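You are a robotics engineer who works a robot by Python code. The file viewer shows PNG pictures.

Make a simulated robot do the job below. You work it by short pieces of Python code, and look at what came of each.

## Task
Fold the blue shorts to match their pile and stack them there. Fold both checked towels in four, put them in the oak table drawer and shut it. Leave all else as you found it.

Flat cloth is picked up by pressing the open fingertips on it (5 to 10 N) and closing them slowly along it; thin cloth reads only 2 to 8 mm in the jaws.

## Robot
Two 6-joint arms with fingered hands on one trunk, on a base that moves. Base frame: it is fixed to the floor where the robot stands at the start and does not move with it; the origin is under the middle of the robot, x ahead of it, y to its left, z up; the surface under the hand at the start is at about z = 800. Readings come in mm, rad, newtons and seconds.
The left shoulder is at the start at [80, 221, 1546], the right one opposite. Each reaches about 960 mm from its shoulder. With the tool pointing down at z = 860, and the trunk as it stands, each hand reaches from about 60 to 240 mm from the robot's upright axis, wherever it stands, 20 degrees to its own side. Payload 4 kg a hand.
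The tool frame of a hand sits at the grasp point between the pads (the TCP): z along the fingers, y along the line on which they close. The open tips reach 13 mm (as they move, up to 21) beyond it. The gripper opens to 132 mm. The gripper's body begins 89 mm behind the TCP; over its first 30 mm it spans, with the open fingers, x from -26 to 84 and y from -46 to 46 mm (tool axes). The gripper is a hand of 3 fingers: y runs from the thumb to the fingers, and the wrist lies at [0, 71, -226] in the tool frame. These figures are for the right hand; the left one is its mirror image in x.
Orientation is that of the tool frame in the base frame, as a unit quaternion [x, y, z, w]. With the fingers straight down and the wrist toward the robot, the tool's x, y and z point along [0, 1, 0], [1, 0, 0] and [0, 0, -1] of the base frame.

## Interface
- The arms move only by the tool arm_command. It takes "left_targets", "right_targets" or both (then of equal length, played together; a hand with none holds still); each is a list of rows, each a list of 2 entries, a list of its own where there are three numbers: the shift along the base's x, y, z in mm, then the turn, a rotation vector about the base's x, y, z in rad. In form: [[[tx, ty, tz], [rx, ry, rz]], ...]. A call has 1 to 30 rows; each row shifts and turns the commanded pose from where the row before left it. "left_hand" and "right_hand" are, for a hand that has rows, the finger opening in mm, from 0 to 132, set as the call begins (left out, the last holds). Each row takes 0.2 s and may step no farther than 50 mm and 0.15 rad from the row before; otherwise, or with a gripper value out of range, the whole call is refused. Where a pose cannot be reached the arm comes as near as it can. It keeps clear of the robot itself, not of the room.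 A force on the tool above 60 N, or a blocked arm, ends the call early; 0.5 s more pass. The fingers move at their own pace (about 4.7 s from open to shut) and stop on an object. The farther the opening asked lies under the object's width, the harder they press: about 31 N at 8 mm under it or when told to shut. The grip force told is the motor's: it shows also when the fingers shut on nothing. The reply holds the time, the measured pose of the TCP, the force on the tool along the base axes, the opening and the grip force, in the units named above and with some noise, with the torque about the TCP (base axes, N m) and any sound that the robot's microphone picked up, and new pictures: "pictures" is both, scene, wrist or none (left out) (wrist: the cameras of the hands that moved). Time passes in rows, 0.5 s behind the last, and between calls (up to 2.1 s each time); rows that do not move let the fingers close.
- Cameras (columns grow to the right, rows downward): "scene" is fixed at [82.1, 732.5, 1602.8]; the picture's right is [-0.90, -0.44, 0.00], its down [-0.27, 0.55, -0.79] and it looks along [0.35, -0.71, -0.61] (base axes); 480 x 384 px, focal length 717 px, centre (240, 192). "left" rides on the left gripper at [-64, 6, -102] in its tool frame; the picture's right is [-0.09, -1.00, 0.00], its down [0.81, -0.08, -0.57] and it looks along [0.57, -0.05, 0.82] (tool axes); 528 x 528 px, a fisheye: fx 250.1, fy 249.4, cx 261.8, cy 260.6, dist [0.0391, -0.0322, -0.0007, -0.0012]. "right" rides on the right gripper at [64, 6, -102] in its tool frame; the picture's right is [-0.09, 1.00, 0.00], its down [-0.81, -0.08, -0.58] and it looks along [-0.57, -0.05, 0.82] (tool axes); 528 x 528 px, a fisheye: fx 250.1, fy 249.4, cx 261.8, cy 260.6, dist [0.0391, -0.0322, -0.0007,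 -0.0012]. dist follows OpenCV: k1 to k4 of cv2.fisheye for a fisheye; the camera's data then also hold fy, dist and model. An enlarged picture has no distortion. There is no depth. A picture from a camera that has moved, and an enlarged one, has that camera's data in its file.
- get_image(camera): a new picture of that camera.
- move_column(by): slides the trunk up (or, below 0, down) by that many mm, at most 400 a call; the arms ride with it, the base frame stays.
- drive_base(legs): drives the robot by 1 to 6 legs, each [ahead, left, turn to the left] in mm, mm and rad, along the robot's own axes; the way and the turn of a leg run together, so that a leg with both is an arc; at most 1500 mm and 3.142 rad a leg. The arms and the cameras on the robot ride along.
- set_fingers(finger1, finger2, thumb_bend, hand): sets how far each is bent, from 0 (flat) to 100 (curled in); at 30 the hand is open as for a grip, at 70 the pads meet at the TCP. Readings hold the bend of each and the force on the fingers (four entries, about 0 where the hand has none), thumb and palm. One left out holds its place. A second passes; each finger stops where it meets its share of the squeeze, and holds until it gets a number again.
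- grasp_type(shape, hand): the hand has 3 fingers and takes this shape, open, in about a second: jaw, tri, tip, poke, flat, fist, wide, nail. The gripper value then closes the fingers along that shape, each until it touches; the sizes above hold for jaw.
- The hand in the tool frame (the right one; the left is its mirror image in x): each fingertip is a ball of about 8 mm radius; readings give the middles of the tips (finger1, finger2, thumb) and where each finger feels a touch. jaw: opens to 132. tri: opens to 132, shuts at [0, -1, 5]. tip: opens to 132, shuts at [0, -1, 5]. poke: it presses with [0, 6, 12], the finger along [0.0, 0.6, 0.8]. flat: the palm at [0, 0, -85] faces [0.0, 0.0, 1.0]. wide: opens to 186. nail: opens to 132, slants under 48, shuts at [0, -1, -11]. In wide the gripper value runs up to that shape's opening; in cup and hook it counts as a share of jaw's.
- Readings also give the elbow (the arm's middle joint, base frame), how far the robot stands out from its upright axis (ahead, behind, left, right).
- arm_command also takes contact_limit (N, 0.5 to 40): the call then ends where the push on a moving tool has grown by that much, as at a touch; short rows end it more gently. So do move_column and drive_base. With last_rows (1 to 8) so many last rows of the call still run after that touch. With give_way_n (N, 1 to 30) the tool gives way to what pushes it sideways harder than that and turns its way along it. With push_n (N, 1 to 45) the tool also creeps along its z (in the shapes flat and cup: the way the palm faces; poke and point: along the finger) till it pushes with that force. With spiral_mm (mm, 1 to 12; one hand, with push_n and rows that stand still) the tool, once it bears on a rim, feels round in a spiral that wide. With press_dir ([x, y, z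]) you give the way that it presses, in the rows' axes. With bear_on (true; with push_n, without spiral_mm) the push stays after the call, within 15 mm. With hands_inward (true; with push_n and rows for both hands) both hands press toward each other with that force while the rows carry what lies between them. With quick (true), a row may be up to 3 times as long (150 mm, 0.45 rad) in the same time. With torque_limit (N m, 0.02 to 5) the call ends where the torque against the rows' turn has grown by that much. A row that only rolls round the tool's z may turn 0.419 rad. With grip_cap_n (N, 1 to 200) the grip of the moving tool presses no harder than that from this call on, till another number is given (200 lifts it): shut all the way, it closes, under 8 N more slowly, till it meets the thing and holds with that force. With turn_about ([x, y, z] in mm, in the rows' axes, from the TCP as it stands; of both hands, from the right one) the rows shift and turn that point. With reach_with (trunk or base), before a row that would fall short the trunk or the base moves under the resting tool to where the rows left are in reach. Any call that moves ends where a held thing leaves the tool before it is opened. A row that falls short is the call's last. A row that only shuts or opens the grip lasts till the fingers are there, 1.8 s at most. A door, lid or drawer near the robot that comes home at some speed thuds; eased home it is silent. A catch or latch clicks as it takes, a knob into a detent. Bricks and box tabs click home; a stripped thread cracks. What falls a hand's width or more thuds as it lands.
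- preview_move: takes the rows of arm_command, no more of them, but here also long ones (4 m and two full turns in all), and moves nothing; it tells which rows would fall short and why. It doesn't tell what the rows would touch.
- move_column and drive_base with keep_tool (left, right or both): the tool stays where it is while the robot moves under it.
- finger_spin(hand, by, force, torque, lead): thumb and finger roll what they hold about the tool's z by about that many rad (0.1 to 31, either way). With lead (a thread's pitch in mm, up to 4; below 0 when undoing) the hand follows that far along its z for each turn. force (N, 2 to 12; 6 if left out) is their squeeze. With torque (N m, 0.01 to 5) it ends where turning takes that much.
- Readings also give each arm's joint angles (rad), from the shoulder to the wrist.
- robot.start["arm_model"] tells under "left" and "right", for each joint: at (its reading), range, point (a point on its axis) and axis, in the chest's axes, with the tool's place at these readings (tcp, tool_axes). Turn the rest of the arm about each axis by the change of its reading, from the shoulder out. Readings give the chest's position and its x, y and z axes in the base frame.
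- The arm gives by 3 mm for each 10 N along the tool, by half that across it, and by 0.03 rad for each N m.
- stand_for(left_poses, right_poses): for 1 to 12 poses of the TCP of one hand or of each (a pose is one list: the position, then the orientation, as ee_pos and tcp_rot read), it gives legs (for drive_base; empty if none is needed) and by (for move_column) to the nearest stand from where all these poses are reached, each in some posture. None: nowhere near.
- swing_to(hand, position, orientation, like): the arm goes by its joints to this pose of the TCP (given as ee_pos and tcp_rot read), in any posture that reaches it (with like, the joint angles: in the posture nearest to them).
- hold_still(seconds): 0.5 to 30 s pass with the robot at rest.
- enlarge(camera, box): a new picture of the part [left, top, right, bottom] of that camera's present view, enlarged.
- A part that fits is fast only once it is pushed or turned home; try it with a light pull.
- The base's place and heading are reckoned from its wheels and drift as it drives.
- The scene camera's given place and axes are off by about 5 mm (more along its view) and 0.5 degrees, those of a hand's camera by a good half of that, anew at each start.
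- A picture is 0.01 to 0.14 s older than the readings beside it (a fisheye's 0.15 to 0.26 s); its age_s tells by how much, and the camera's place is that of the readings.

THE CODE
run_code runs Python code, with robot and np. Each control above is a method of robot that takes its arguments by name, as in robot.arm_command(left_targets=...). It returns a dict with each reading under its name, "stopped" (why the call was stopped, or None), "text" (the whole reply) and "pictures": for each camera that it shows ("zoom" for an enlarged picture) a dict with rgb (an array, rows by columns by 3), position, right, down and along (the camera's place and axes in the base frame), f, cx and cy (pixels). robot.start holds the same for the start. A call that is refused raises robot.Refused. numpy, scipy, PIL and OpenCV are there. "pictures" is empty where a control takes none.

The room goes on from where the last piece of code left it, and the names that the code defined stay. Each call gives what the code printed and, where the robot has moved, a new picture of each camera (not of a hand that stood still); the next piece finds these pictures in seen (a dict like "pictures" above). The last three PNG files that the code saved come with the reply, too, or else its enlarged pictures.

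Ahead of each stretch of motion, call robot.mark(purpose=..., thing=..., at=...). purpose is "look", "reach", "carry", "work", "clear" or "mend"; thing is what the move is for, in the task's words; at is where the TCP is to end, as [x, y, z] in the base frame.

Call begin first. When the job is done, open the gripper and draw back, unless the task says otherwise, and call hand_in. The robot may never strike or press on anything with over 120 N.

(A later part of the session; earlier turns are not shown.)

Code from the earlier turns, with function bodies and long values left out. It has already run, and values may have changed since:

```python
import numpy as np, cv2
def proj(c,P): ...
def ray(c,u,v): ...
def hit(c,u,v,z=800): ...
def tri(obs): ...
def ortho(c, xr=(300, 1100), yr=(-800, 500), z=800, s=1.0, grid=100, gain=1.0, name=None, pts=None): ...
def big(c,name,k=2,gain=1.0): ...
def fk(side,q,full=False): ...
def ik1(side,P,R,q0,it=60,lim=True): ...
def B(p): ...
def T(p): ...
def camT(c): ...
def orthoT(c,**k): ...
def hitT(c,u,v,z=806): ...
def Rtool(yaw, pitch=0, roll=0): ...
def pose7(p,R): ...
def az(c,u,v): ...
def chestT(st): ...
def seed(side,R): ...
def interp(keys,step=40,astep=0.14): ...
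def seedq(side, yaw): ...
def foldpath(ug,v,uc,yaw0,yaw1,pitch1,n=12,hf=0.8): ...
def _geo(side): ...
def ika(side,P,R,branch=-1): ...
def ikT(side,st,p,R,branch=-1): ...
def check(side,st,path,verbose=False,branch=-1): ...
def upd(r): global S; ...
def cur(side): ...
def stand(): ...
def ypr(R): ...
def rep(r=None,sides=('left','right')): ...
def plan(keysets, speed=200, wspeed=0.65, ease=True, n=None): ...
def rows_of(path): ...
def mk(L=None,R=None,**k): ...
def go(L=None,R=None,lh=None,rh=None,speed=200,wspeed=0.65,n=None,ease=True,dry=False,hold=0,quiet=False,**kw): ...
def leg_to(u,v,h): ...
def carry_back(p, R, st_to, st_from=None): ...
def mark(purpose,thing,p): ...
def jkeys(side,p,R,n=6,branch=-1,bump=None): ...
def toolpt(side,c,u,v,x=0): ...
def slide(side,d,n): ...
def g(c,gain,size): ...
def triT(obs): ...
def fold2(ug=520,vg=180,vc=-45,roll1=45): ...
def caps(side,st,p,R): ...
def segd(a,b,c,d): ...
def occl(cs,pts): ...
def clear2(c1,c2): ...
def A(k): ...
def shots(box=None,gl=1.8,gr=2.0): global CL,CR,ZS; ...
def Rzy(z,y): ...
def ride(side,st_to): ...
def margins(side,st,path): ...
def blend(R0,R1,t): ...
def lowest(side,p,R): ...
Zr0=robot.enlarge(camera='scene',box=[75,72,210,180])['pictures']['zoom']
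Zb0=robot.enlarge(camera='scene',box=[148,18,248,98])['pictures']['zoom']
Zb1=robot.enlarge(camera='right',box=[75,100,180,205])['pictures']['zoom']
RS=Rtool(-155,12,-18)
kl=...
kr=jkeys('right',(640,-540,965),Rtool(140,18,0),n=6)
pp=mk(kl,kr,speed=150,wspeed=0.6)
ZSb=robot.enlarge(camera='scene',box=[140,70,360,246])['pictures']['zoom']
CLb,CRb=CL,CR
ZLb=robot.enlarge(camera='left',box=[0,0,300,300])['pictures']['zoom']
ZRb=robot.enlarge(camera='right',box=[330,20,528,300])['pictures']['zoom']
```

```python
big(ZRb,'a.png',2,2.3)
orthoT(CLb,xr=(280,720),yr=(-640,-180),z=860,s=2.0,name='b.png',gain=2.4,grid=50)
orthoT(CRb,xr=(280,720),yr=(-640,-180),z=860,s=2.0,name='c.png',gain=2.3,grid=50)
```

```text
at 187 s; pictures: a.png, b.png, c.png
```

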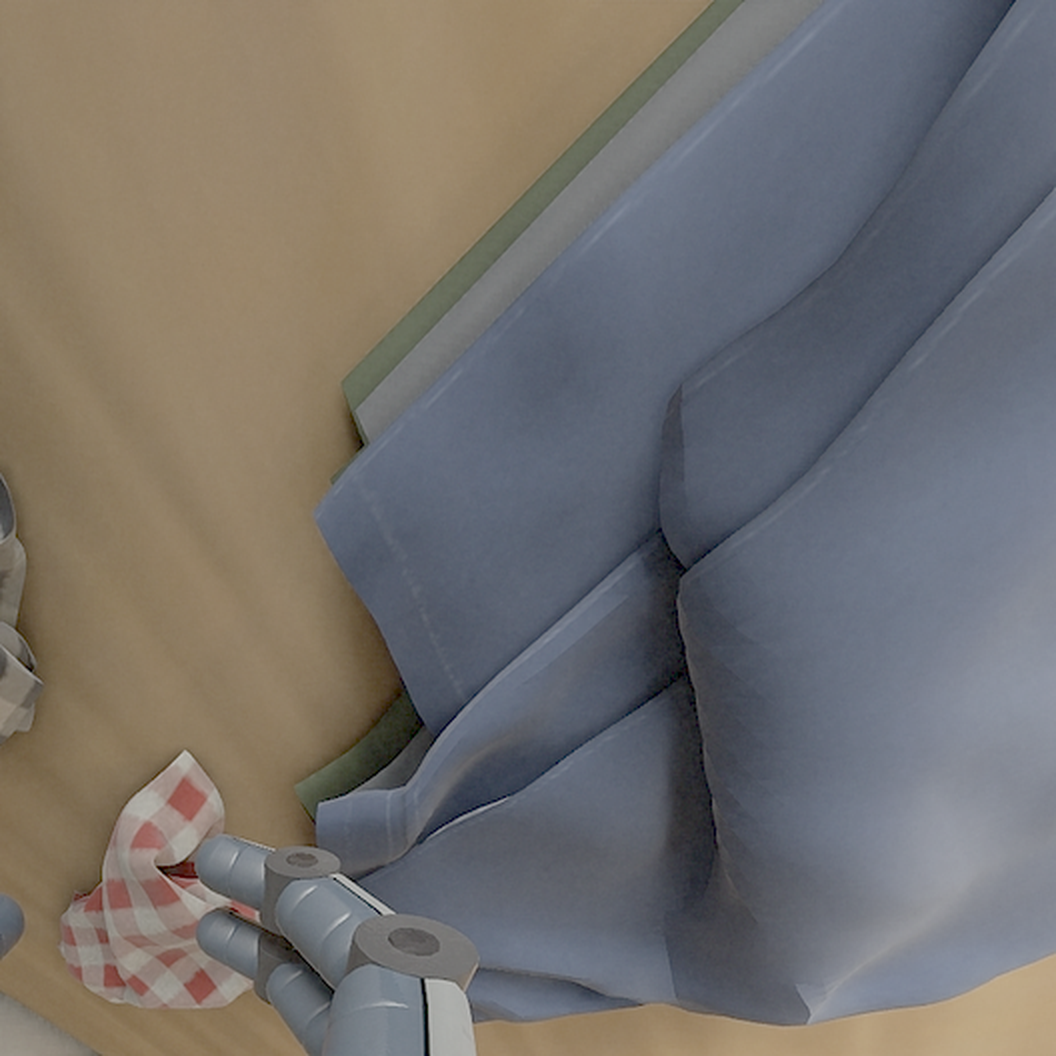

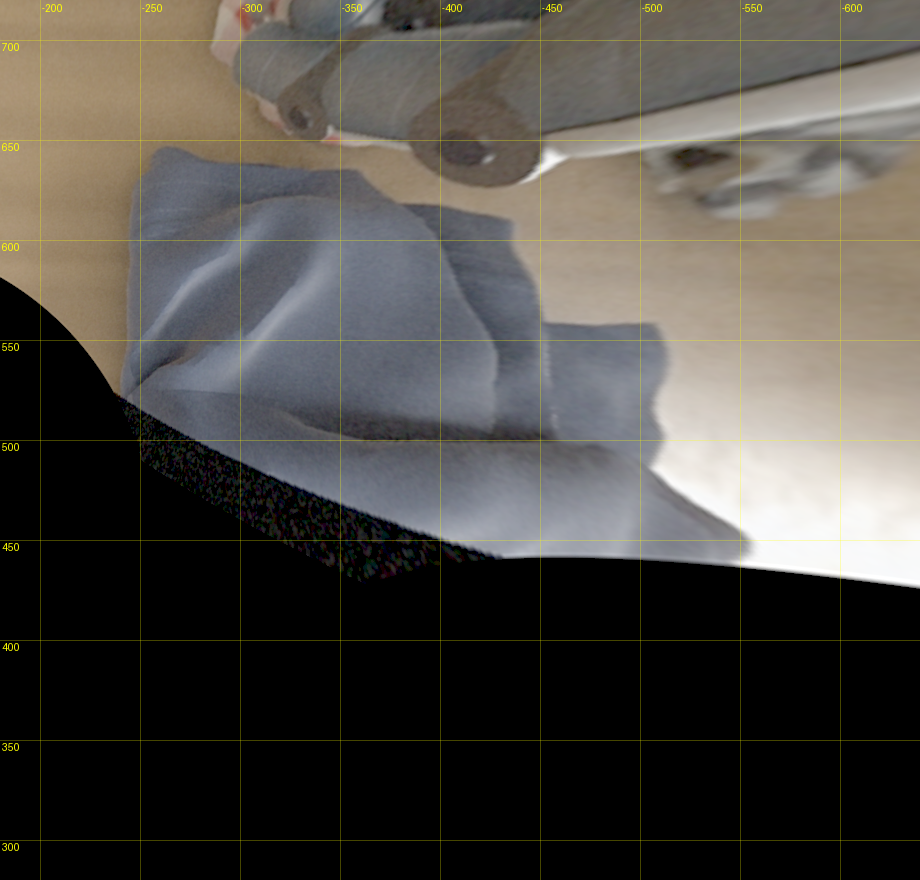

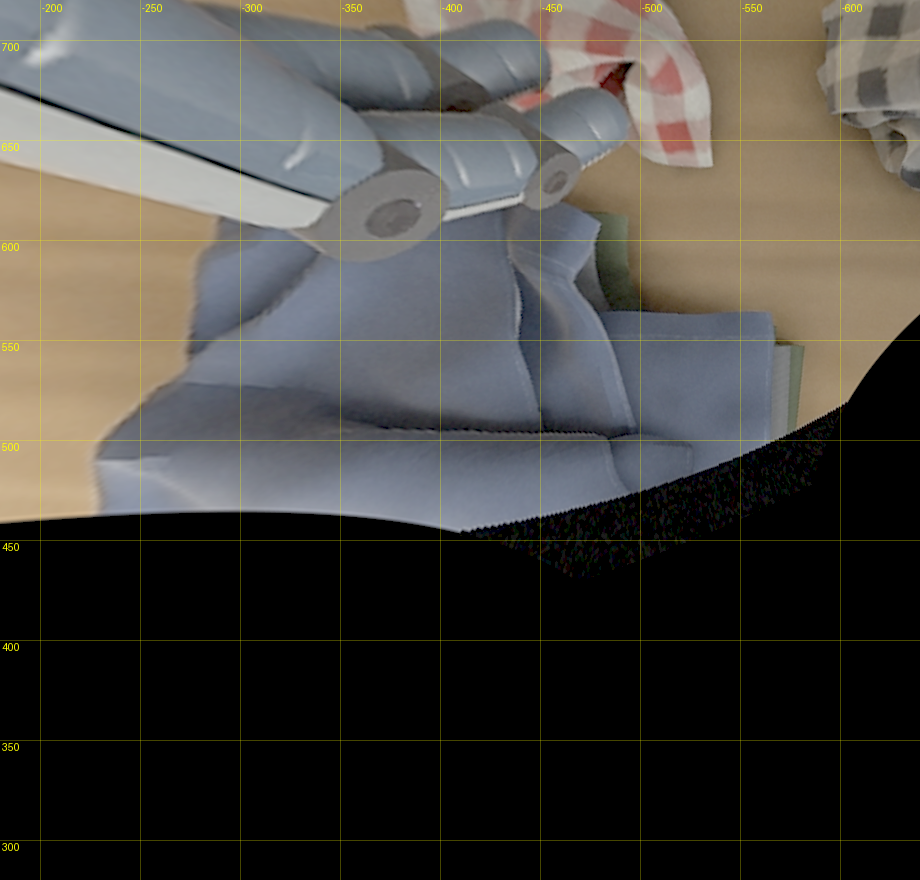

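```python
print('ridge',triT([(ZSb,440/2,400/2),(ZRb,808/2,1020/2)]),triT([(ZSb,440/2,400/2),(ZLb,215/2,130/2)]),triT([(ZSb,440/2,400/2),(ZRb,808/2,1020/2),(ZLb,215/2,130/2)]))
print('outer R',triT([(ZLb,380/2,800/2),(ZRb,682/2,575/2)]),triT([(ZSb,555/2,197/2),(ZRb,682/2,575/2)]))
print('inner R',triT([(ZLb,372/2,828/2),(ZRb,683/2,385/2)]))
print('notch',[hitT(ZSb,510/2,500/2,z).round() for z in (850,860)])
print('valley',triT([(ZSb,385/2,415/2),(ZRb,667/2,925/2)]),triT([(ZSb,385/2,415/2),(ZLb,530/2,500/2)]))
for z in (855,865,875): print(z,hitT(ZRb,682/2,575/2,z).round(),hitT(ZRb,683/2,385/2,z).round())
st=stand()
for p,R in [((505,-287,868),Rtool(-165,0,-10)),((505,-287,868),Rtool(-172,5,0)),((365,-283,865),Rtool(-160,25,-15))]: print(check('left',st,A([(p,R)])))
for p,R in [((500,-478,868),Rtool(170,0,10)),((500,-478,868),Rtool(165,0,0)),((365,-505,865),Rtool(160,30,0))]: print(check('right',st,A([(p,R)])))
print(clear2(caps('left',st,(505,-287,868),Rtool(-165,0,-10)),caps('right',st,(500,-478,868),Rtool(170,0,10))))
```

```text
ridge (array([ 497.9, -272.6,  882.4]), array([1.1, 1.1])) (array([ 496.3, -274.4,  882.7]), array([1.4, 1.4])) (array([ 497.4, -273.9,  883.2]), array([1.4, 1.8, 2. ]))
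outer R (array([ 495. , -475.9,  847.3]), array([1.3, 1.3])) (array([ 501.7, -480. ,  855.5]), array([2.5, 2.5]))
inner R (array([ 486.9, -519. ,  838.4]), array([0.2, 0.2]))
notch [array([ 463., -258.,  850.]), array([ 460., -246.,  860.])]
valley (array([ 525.5, -308.7,  843.9]), array([5.9, 5.9])) (array([ 525.2, -301.7,  854.3]), array([5.4, 5.4]))
855 [ 499. -480.  855.] [ 494. -524.  855.]
865 [ 503. -486.  865.] [ 497. -527.  865.]
875 [ 506. -491.  875.] [ 501. -531.  875.]
D 554..554 margin 0.69 (j6@0) jump 0.00 elz 1102 elu 124..124 elv -120..-120
D 555..555 margin 0.66 (j6@0) jump 0.00 elz 1101 elu 118..118 elv -123..-123
D 483..483 margin 0.68 (j3@0) jump 0.00 elz 1118 elu -6..-6 elv -3..-3
D 524..524 margin 0.20 (j6@0) jump 0.00 elz 1098 elu 87..87 elv -536..-536
D 529..529 margin 0.41 (j6@0) jump 0.00 elz 1098 elu 95..95 elv -533..-533
D 467..467 margin 0.53 (j2@0) jump 0.00 elz 1148 elu -97..-97 elv -617..-617
111.48094082247928
at 187 s; pictures: none, as the robot has not moved
```

```python
RLp,RRp=Rtool(-172,3,-5),Rtool(166,3,0)
kl=[((530,-284,935),blend(cur('left')[1],RLp,.85)),((497,-286,905),RLp),((494,-287,868),RLp)]
kr=[((525,-482,930),blend(cur('right')[1],RRp,.85)),((492,-468,898),RRp),((489,-466,858),RRp)]
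pp=mk(kl,kr,speed=150); print(len(pp['left']),[check(s,stand(),p) for s,p in pp.items()], min(clear2(caps('left',stand(),*a),caps('right',stand(),*b)) for a,b in zip(pp['left'],pp['right'])))
assert min(margins(s,stand(),p)[0] for s,p in pp.items())>0.1
mark('mend','blue shorts',(489,-466,858))
r=go(L=kl,R=kr,lh=46,rh=46,speed=150,quiet=True,hold=1)
shots([140,70,360,246],2.2,2.2)
```

```text
10 ['D 515..593 margin 0.58 (j6@7) jump 0.13 elz 1100 elu 108..207 elv -148..-115', 'D 492..547 margin 0.42 (j6@7) jump 0.09 elz 1097 elu 76..181 elv -537..-527'] 68.82288925255222
  | left joints allow a turn about the tool's z of: [0.349, -1.571]
  | right joints allow a turn about the tool's z of: [1.745, -0.175]
left [ 493.7 -286.4  868.3] [-171.6    3.    -4.8] F [ 0.3  0.1 -0.5] gap 45.6 grip 0.0 ff [0.0, 0.0, 0.0, 0.0, 0.0, 0.0] q [-0.51 -0.    1.66 -0.42 -1.03 -2.35]
right [ 489.5 -465.7  860.7] [165.6   2.8   0.3] F [-1.8 -0.2  8.5] gap 45.2 grip 0.1 ff [0.1, 0.0, 0.0, 0.0, 0.0, 0.0] q [-0.25 -0.11  1.75 -0.39 -0.99 -2.53]
stand [  -6.3 -316.3    0.1 1474.8] t 189.8
at 190 s; pictures: scene, right, left, a.png, b.png, c.png
```

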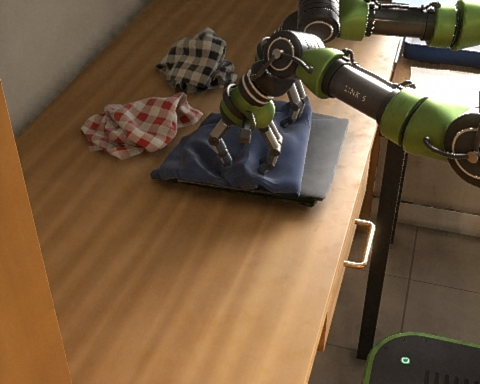

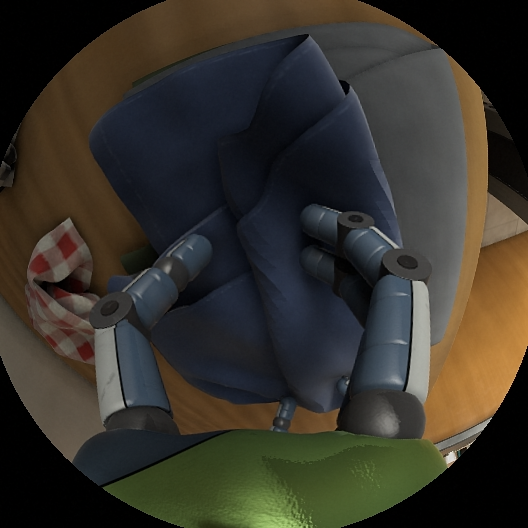

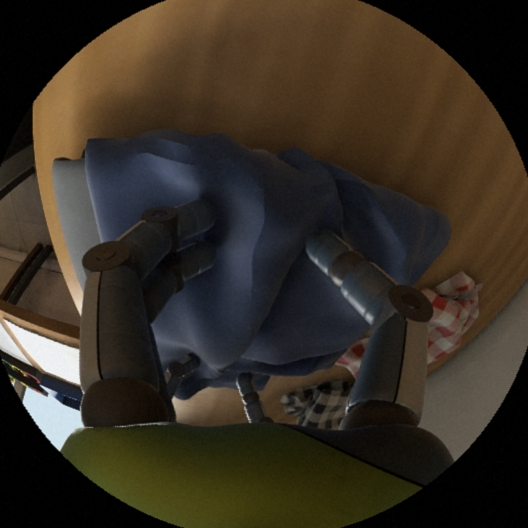

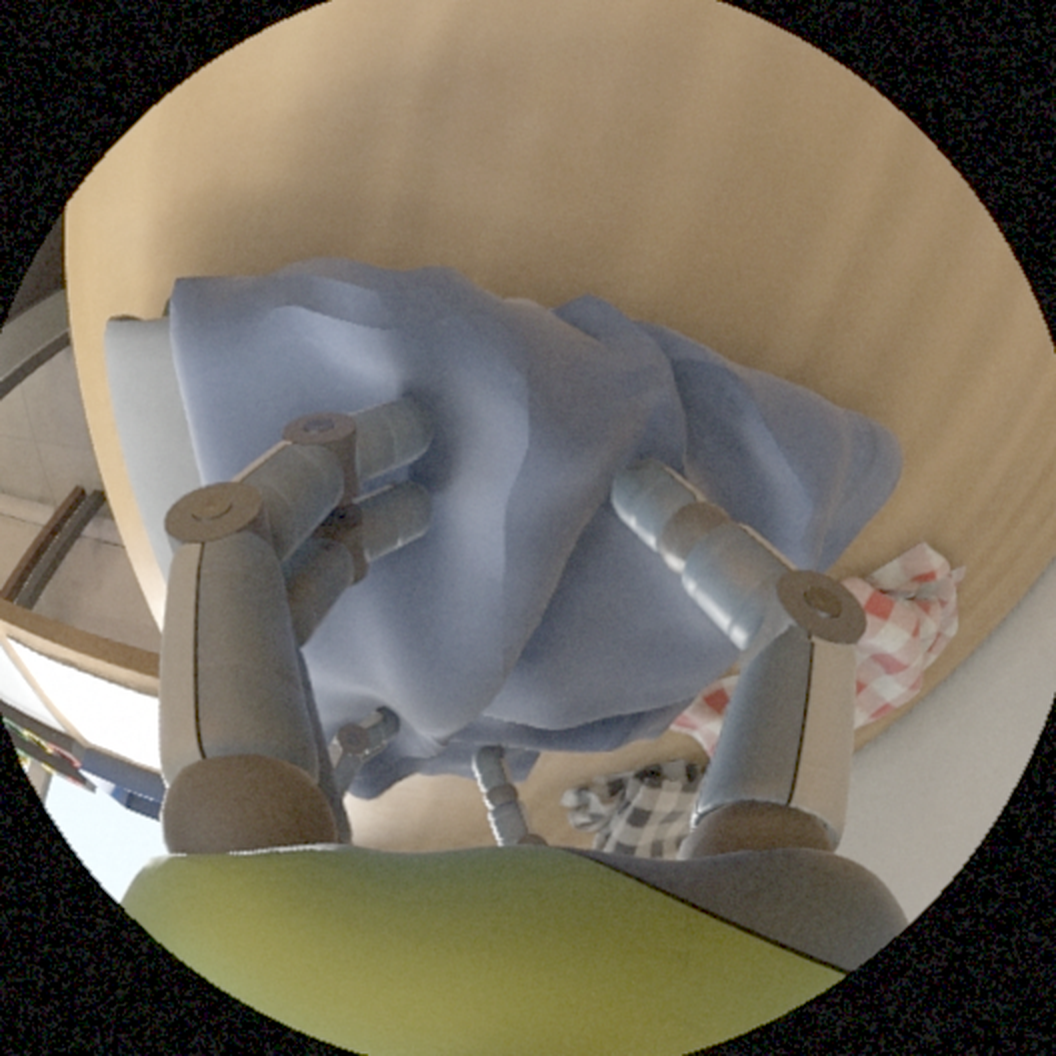

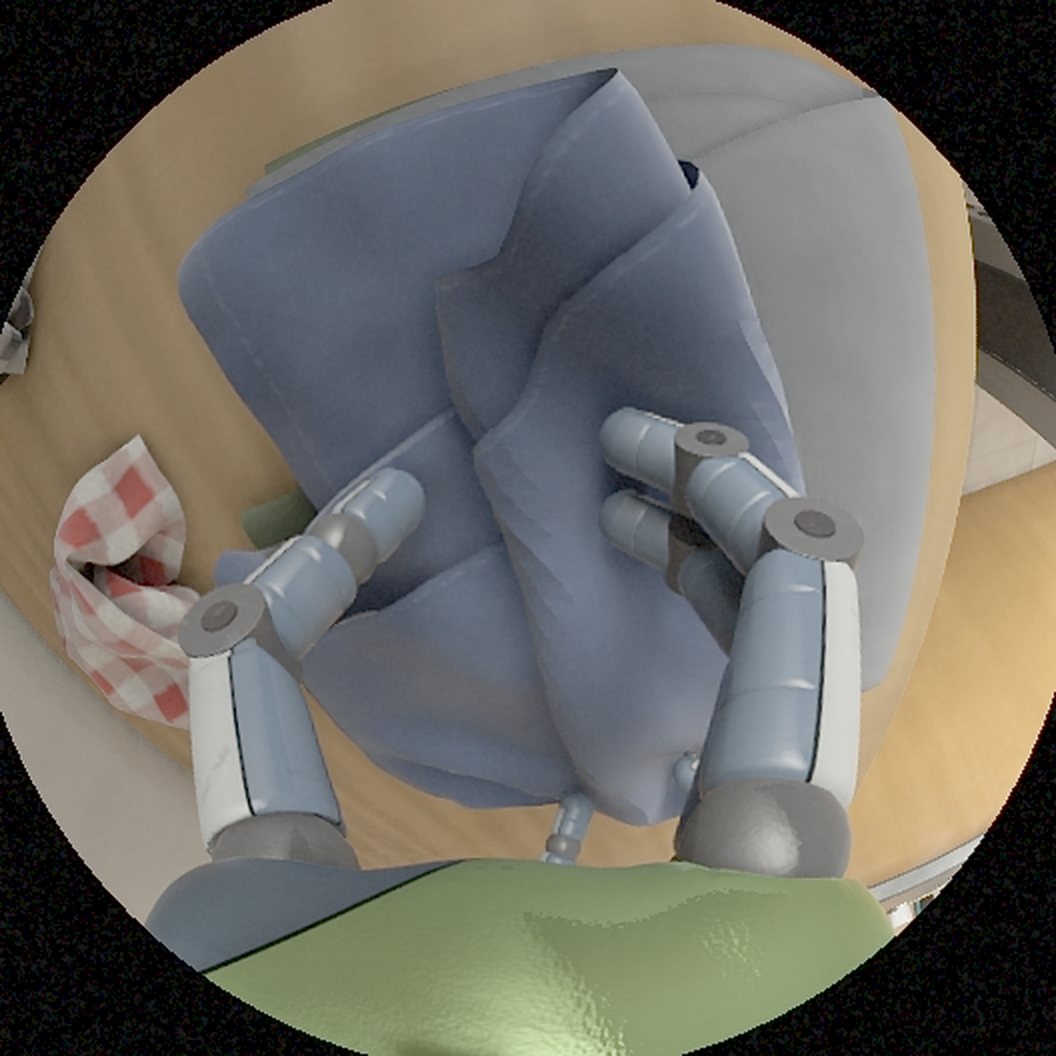

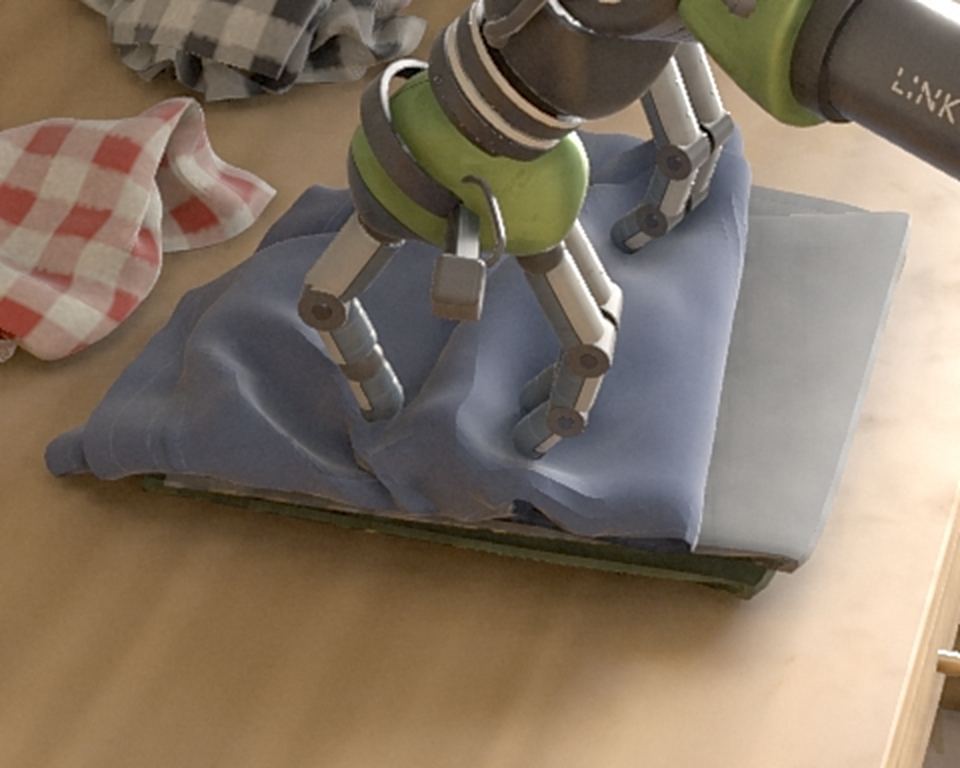

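```python
kl=[((492,-286,863),None),((484,-287,863),None)]; kr=[((487,-465,856.5),Rtool(166,-4,0)),((472,-462,858),Rtool(166,-4,0))]
r=go(L=kl,R=kr,lh=0,rh=0,n=8,ease=False,hold=3,quiet=True)
shots([140,70,360,246],2.2,2.2)
```

```text
| left joints allow a turn about the tool's z of: [0.349, -1.745]
  | right joints allow a turn about the tool's z of: [1.571, -0.175]
left [ 484.3 -287.1  863.3] [-171.6    3.    -5. ] F [-0.5 -0.3  0.3] gap 0.0 grip 30.8 ff [0.0, 0.0, 0.0, 0.0, 0.0, 0.0] q [-0.52 -0.02  1.66 -0.44 -1.03 -2.33]
right [ 471.8 -462.   857.9] [166.2  -3.7  -0.2] F [-1.3  0.5  8.7] gap 9.5 grip 30.7 ff [0.0, 0.0, 0.0, 0.0, 0.0, 0.0] q [-0.26 -0.09  1.74 -0.34 -1.1  -2.58]
stand [  -6.4 -316.3    0.1 1474.7] t 193.2
at 194 s; pictures: scene, right, left, a.png, b.png, c.png
```

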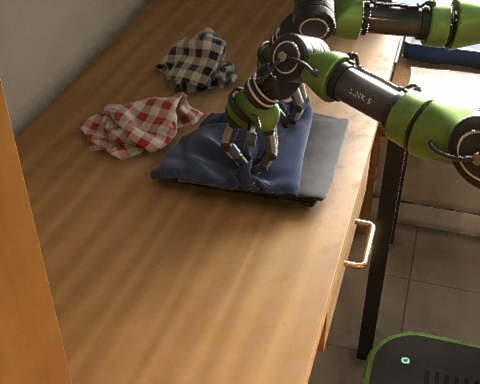

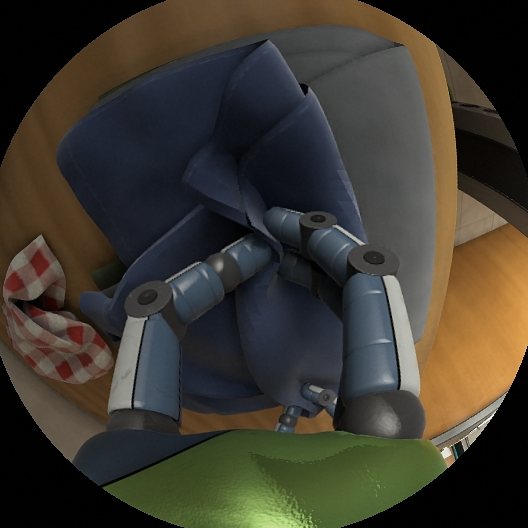

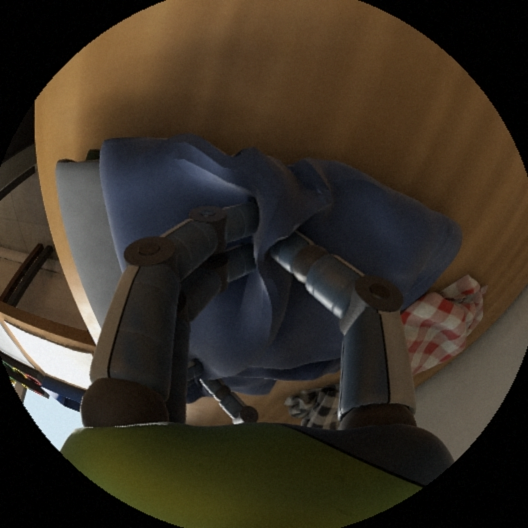

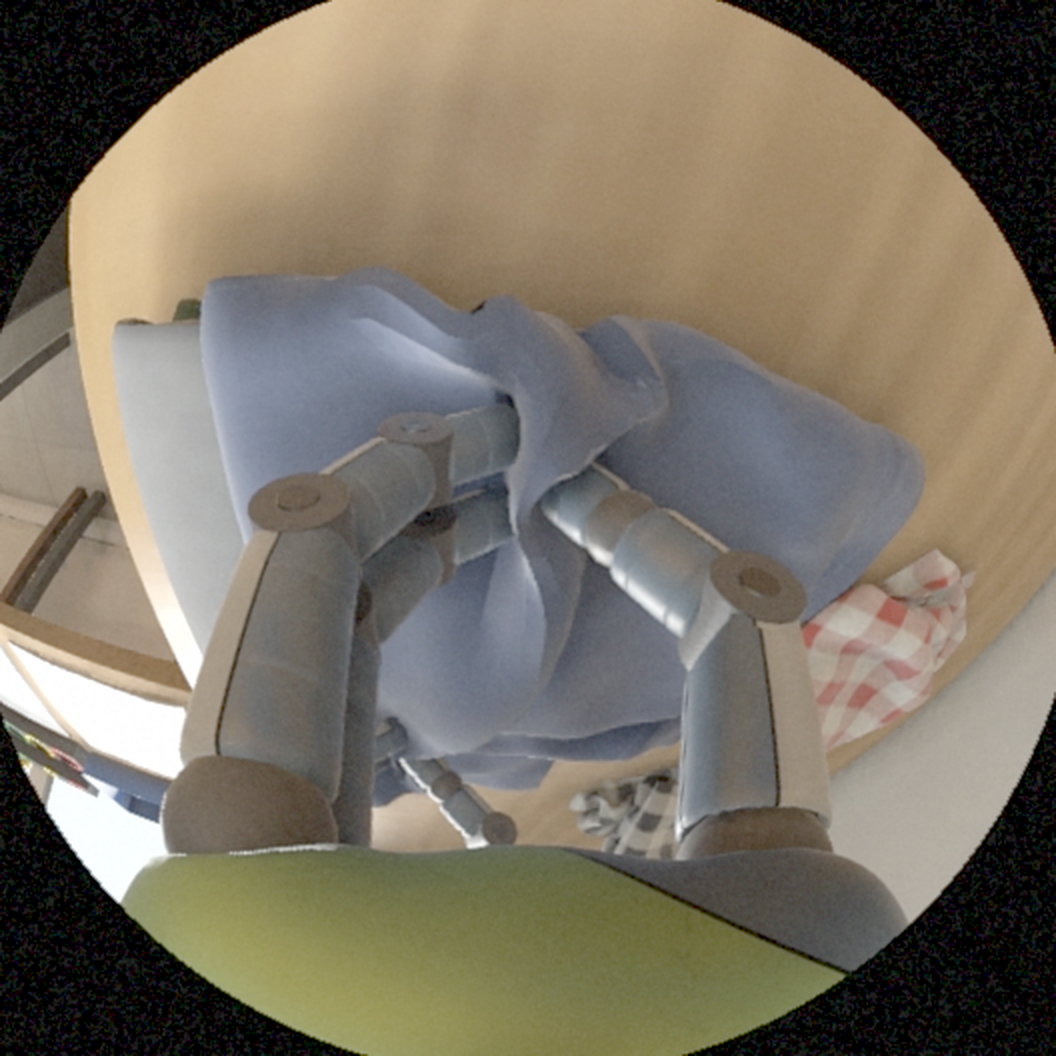

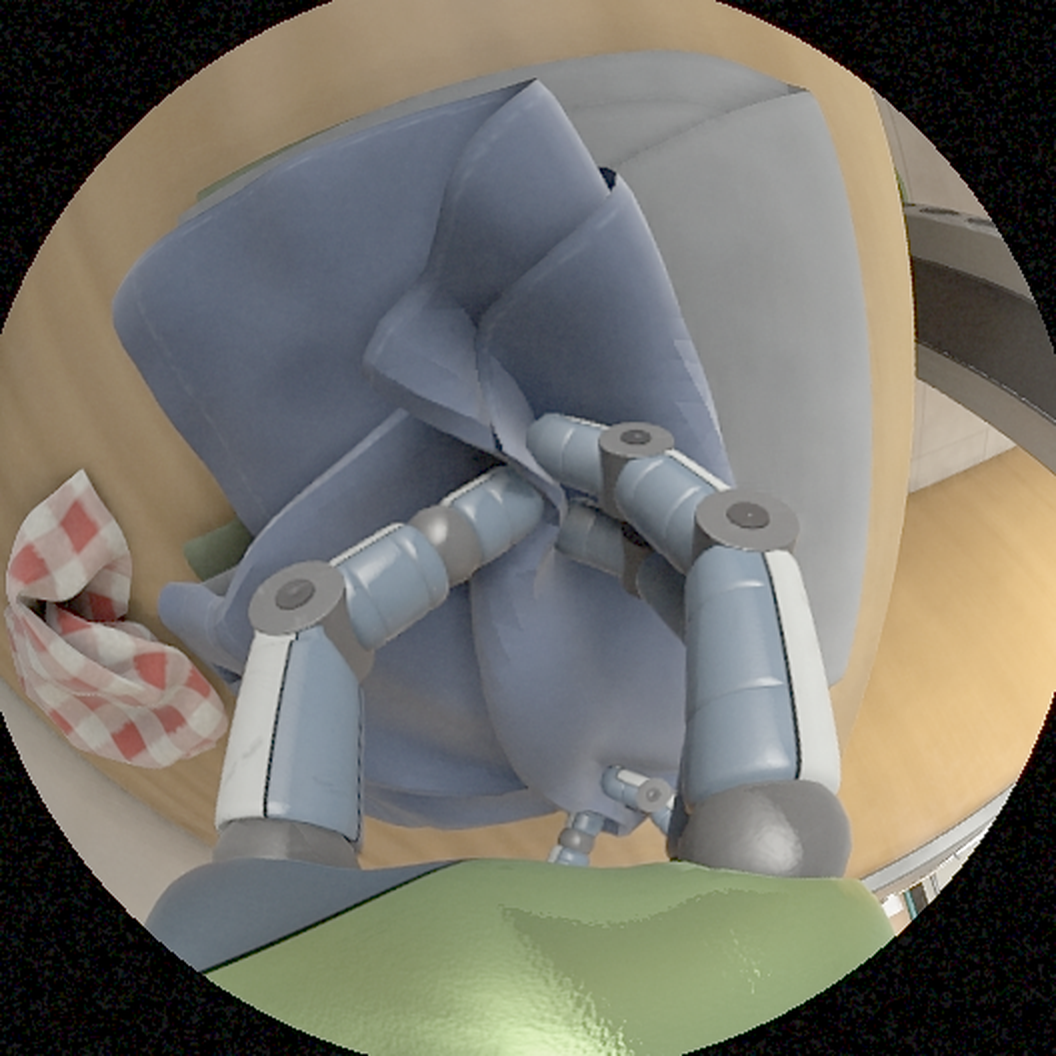

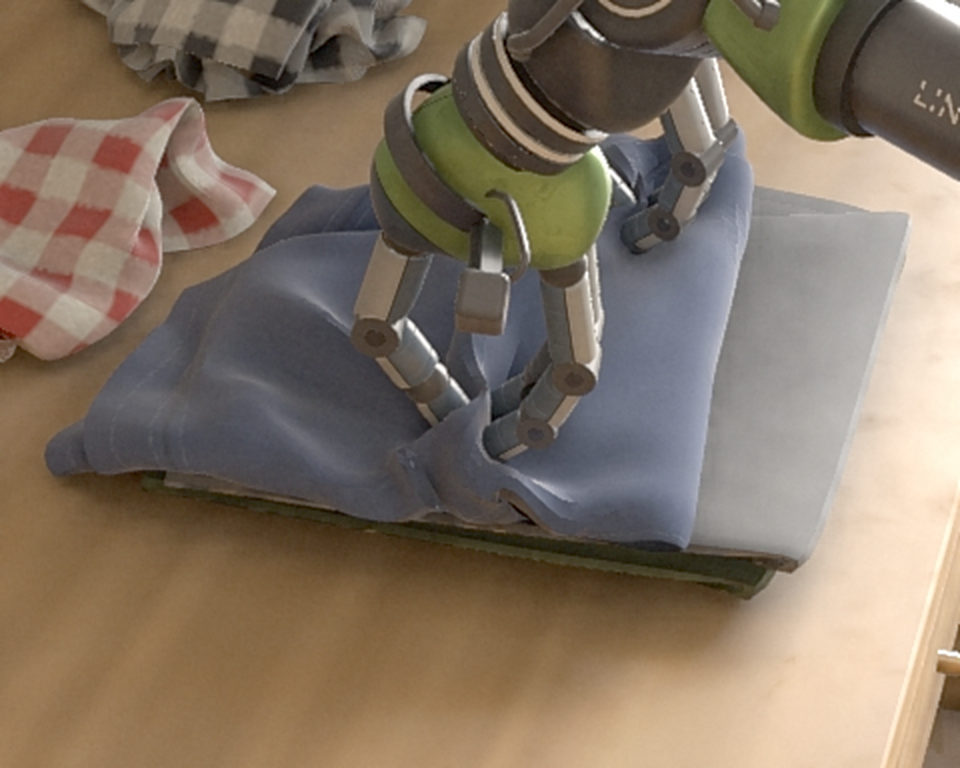

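```python
kl=[((468,-288,905),Rtool(-170,10,-6)),((420,-292,925),Rtool(-166,22,-10)),((368,-296,885),Rtool(-162,33,-14))]
kr=[((460,-468,903),Rtool(165,8,0)),((418,-482,925),Rtool(163,22,0)),((368,-489,885),Rtool(161,34,0))]
pp=mk(kl,kr,speed=130); print(len(pp['left']),[check(s,stand(),p) for s,p in pp.items()], min(clear2(caps('left',stand(),*a),caps('right',stand(),*b)) for a,b in zip(pp['left'],pp['right'])))
assert min(margins(s,stand(),p)[0] for s,p in pp.items())>0.1
mark('mend','blue shorts',(368,-489,885))
r=go(L=kl,R=kr,speed=130,quiet=True,hold=1)
shots([140,70,360,246],2.2,2.2)
```

```text
9 ['D 453..542 margin 0.57 (j3@5) jump 0.24 elz 1097 elu 4..101 elv -112..2', 'D 421..526 margin 0.43 (j6@0) jump 0.32 elz 1097 elu -88..85 elv -639..-534'] 64.13771576036896
  | left joints allow a turn about the tool's z of: [1.047, -4.887]
  | right joints allow a turn about the tool's z of: [5.585, -0.524]
left [ 367.6 -297.5  886.5] [-152.2   33.9  -14.3] F [-0.6 -3.2 -0.2] gap 0.0 grip 31.4 ff [0.0, 0.1, 0.0, 0.0, 0.0, 0.1] q [-1.04 -0.42  1.87 -1.24 -1.15 -1.16]
right [ 366.9 -488.3  883.6] [157.4  34.1   0.5] F [-0.4  2.5  1.3] gap 7.8 grip 30.9 ff [0.1, 0.0, 0.1, 0.0, 0.0, 0.0] q [-0.57 -0.65  1.98 -1.4  -0.76 -1.32]
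stand [  -6.3 -316.3    0.1 1474.7] t 197.0
at 197 s; pictures: scene, right, left, a.png, b.png, c.png
```

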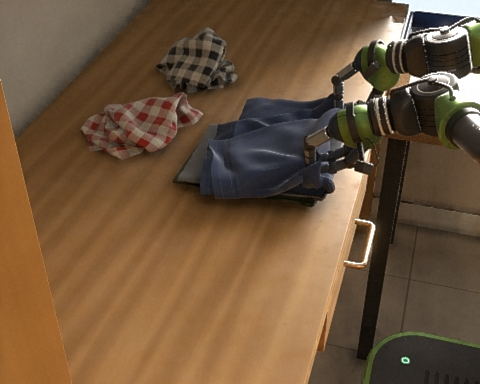

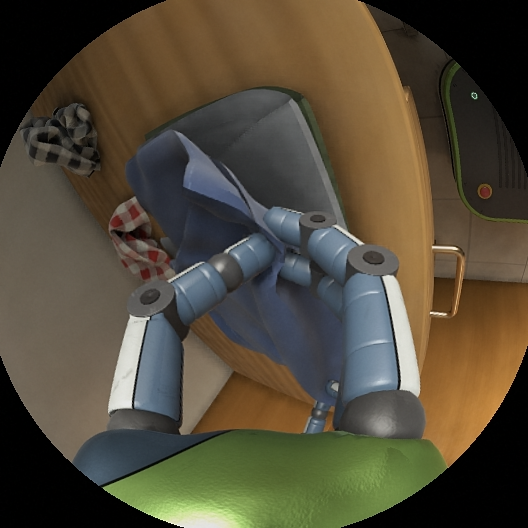

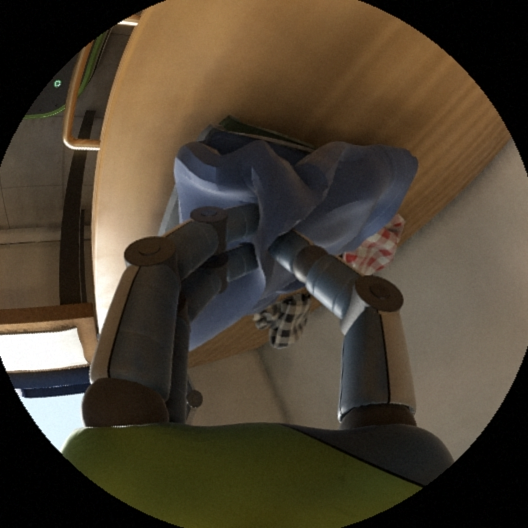

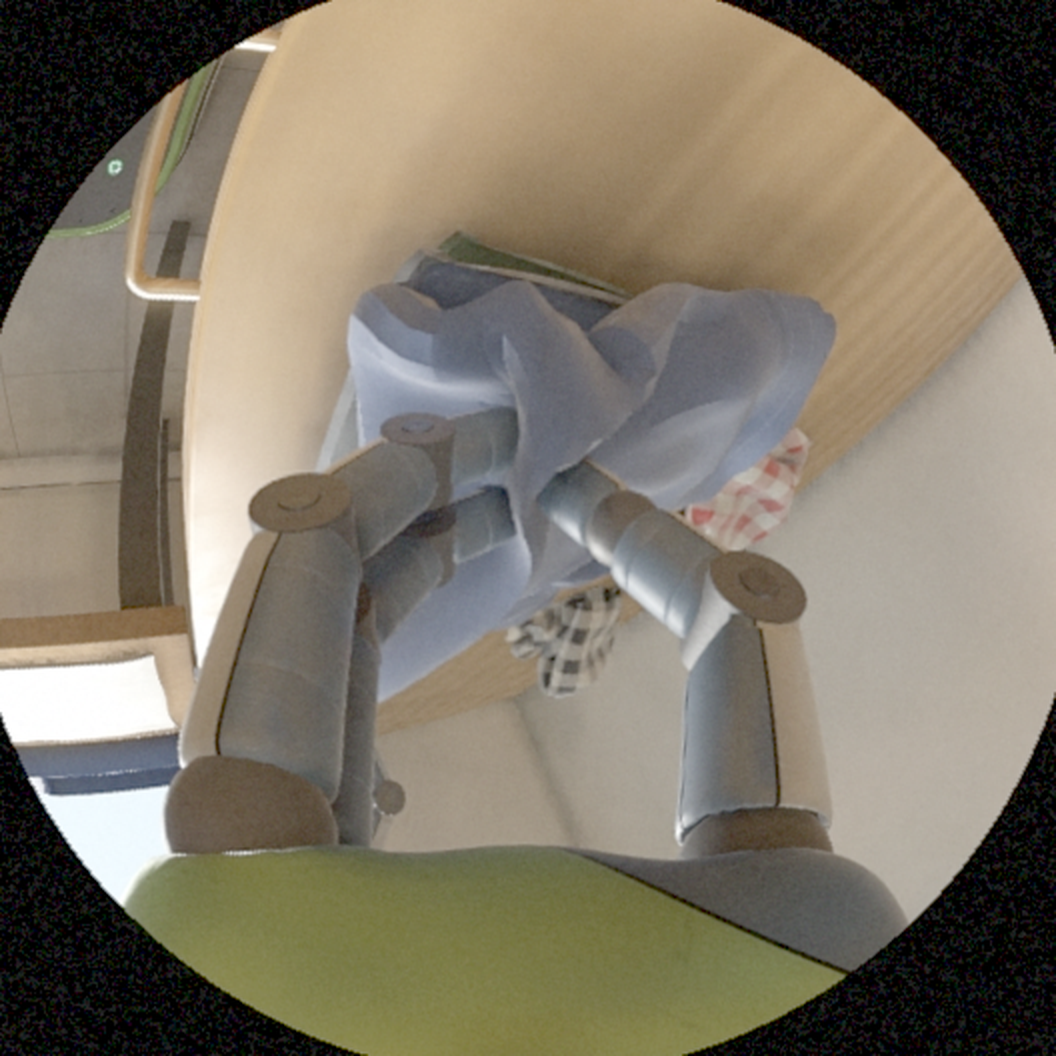

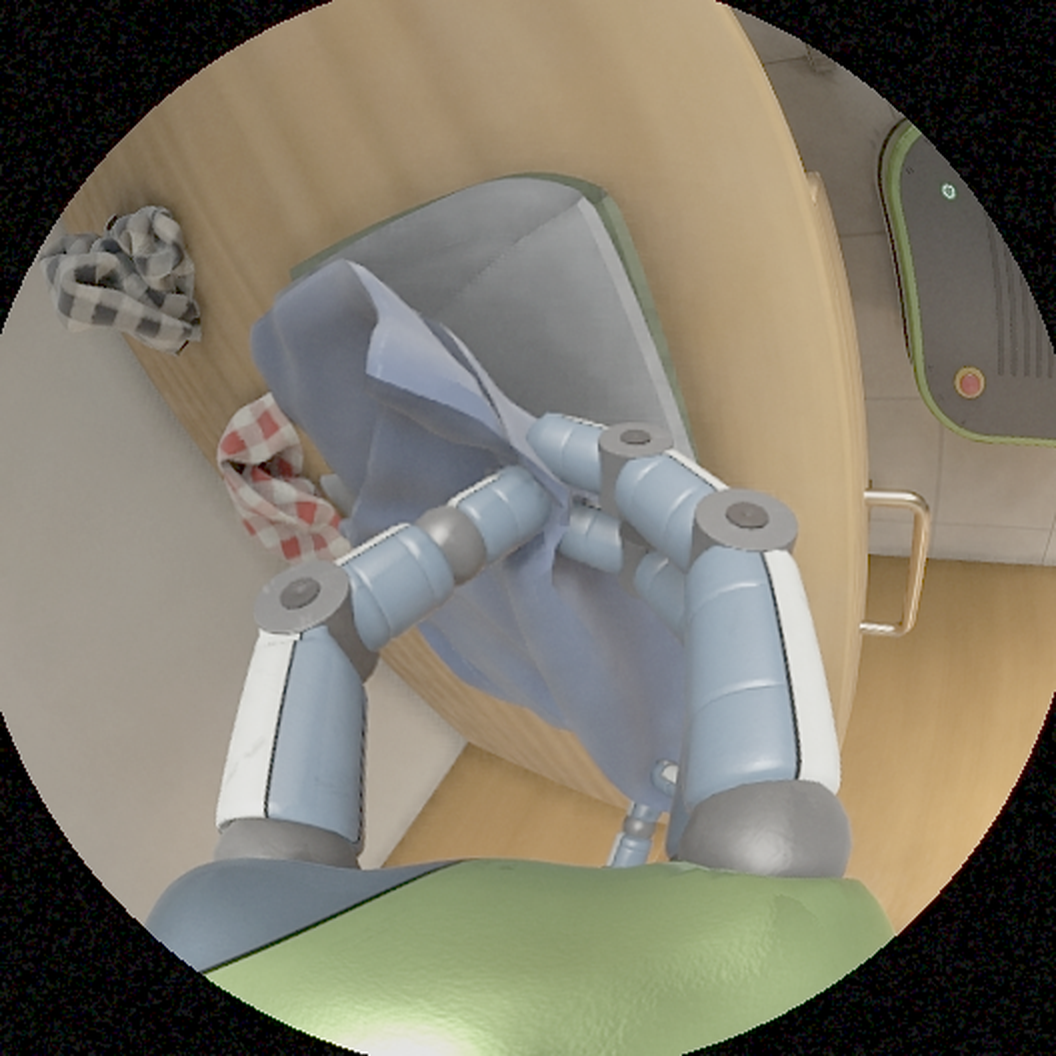

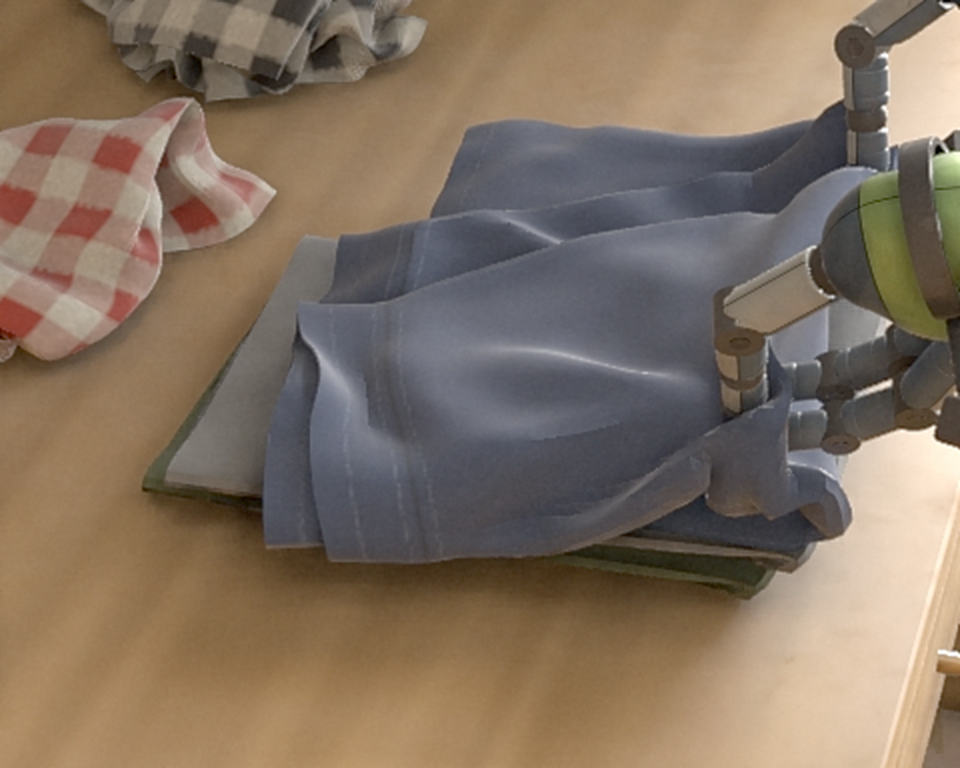

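```python
orthoT(ZS,xr=(280,720),yr=(-640,-180),z=843,s=2.0,name='a.png',gain=1.9,grid=50)
ZLb=robot.enlarge(camera='left',box=[160,90,430,360])['pictures']['zoom']; big(ZLb,'b.png',2,2.4)
ZSc=robot.enlarge(camera='scene',box=[180,95,350,231])['pictures']['zoom']; big(ZSc,'c.png',2,2.1)
print('waist L low',triT([(ZS,266/2,548/2),(CL,833/2,318/2)]),'waist L top',triT([(ZS,330/2,560/2),(CL,815/2,298/2)]))
```

```text
waist L low (array([ 553.8, -220.8,  830.8]), array([1.9, 1.9])) waist L top (array([ 526.3, -220.7,  829.7]), array([3., 3.]))
at 197 s; pictures: a.png, b.png, c.png
```

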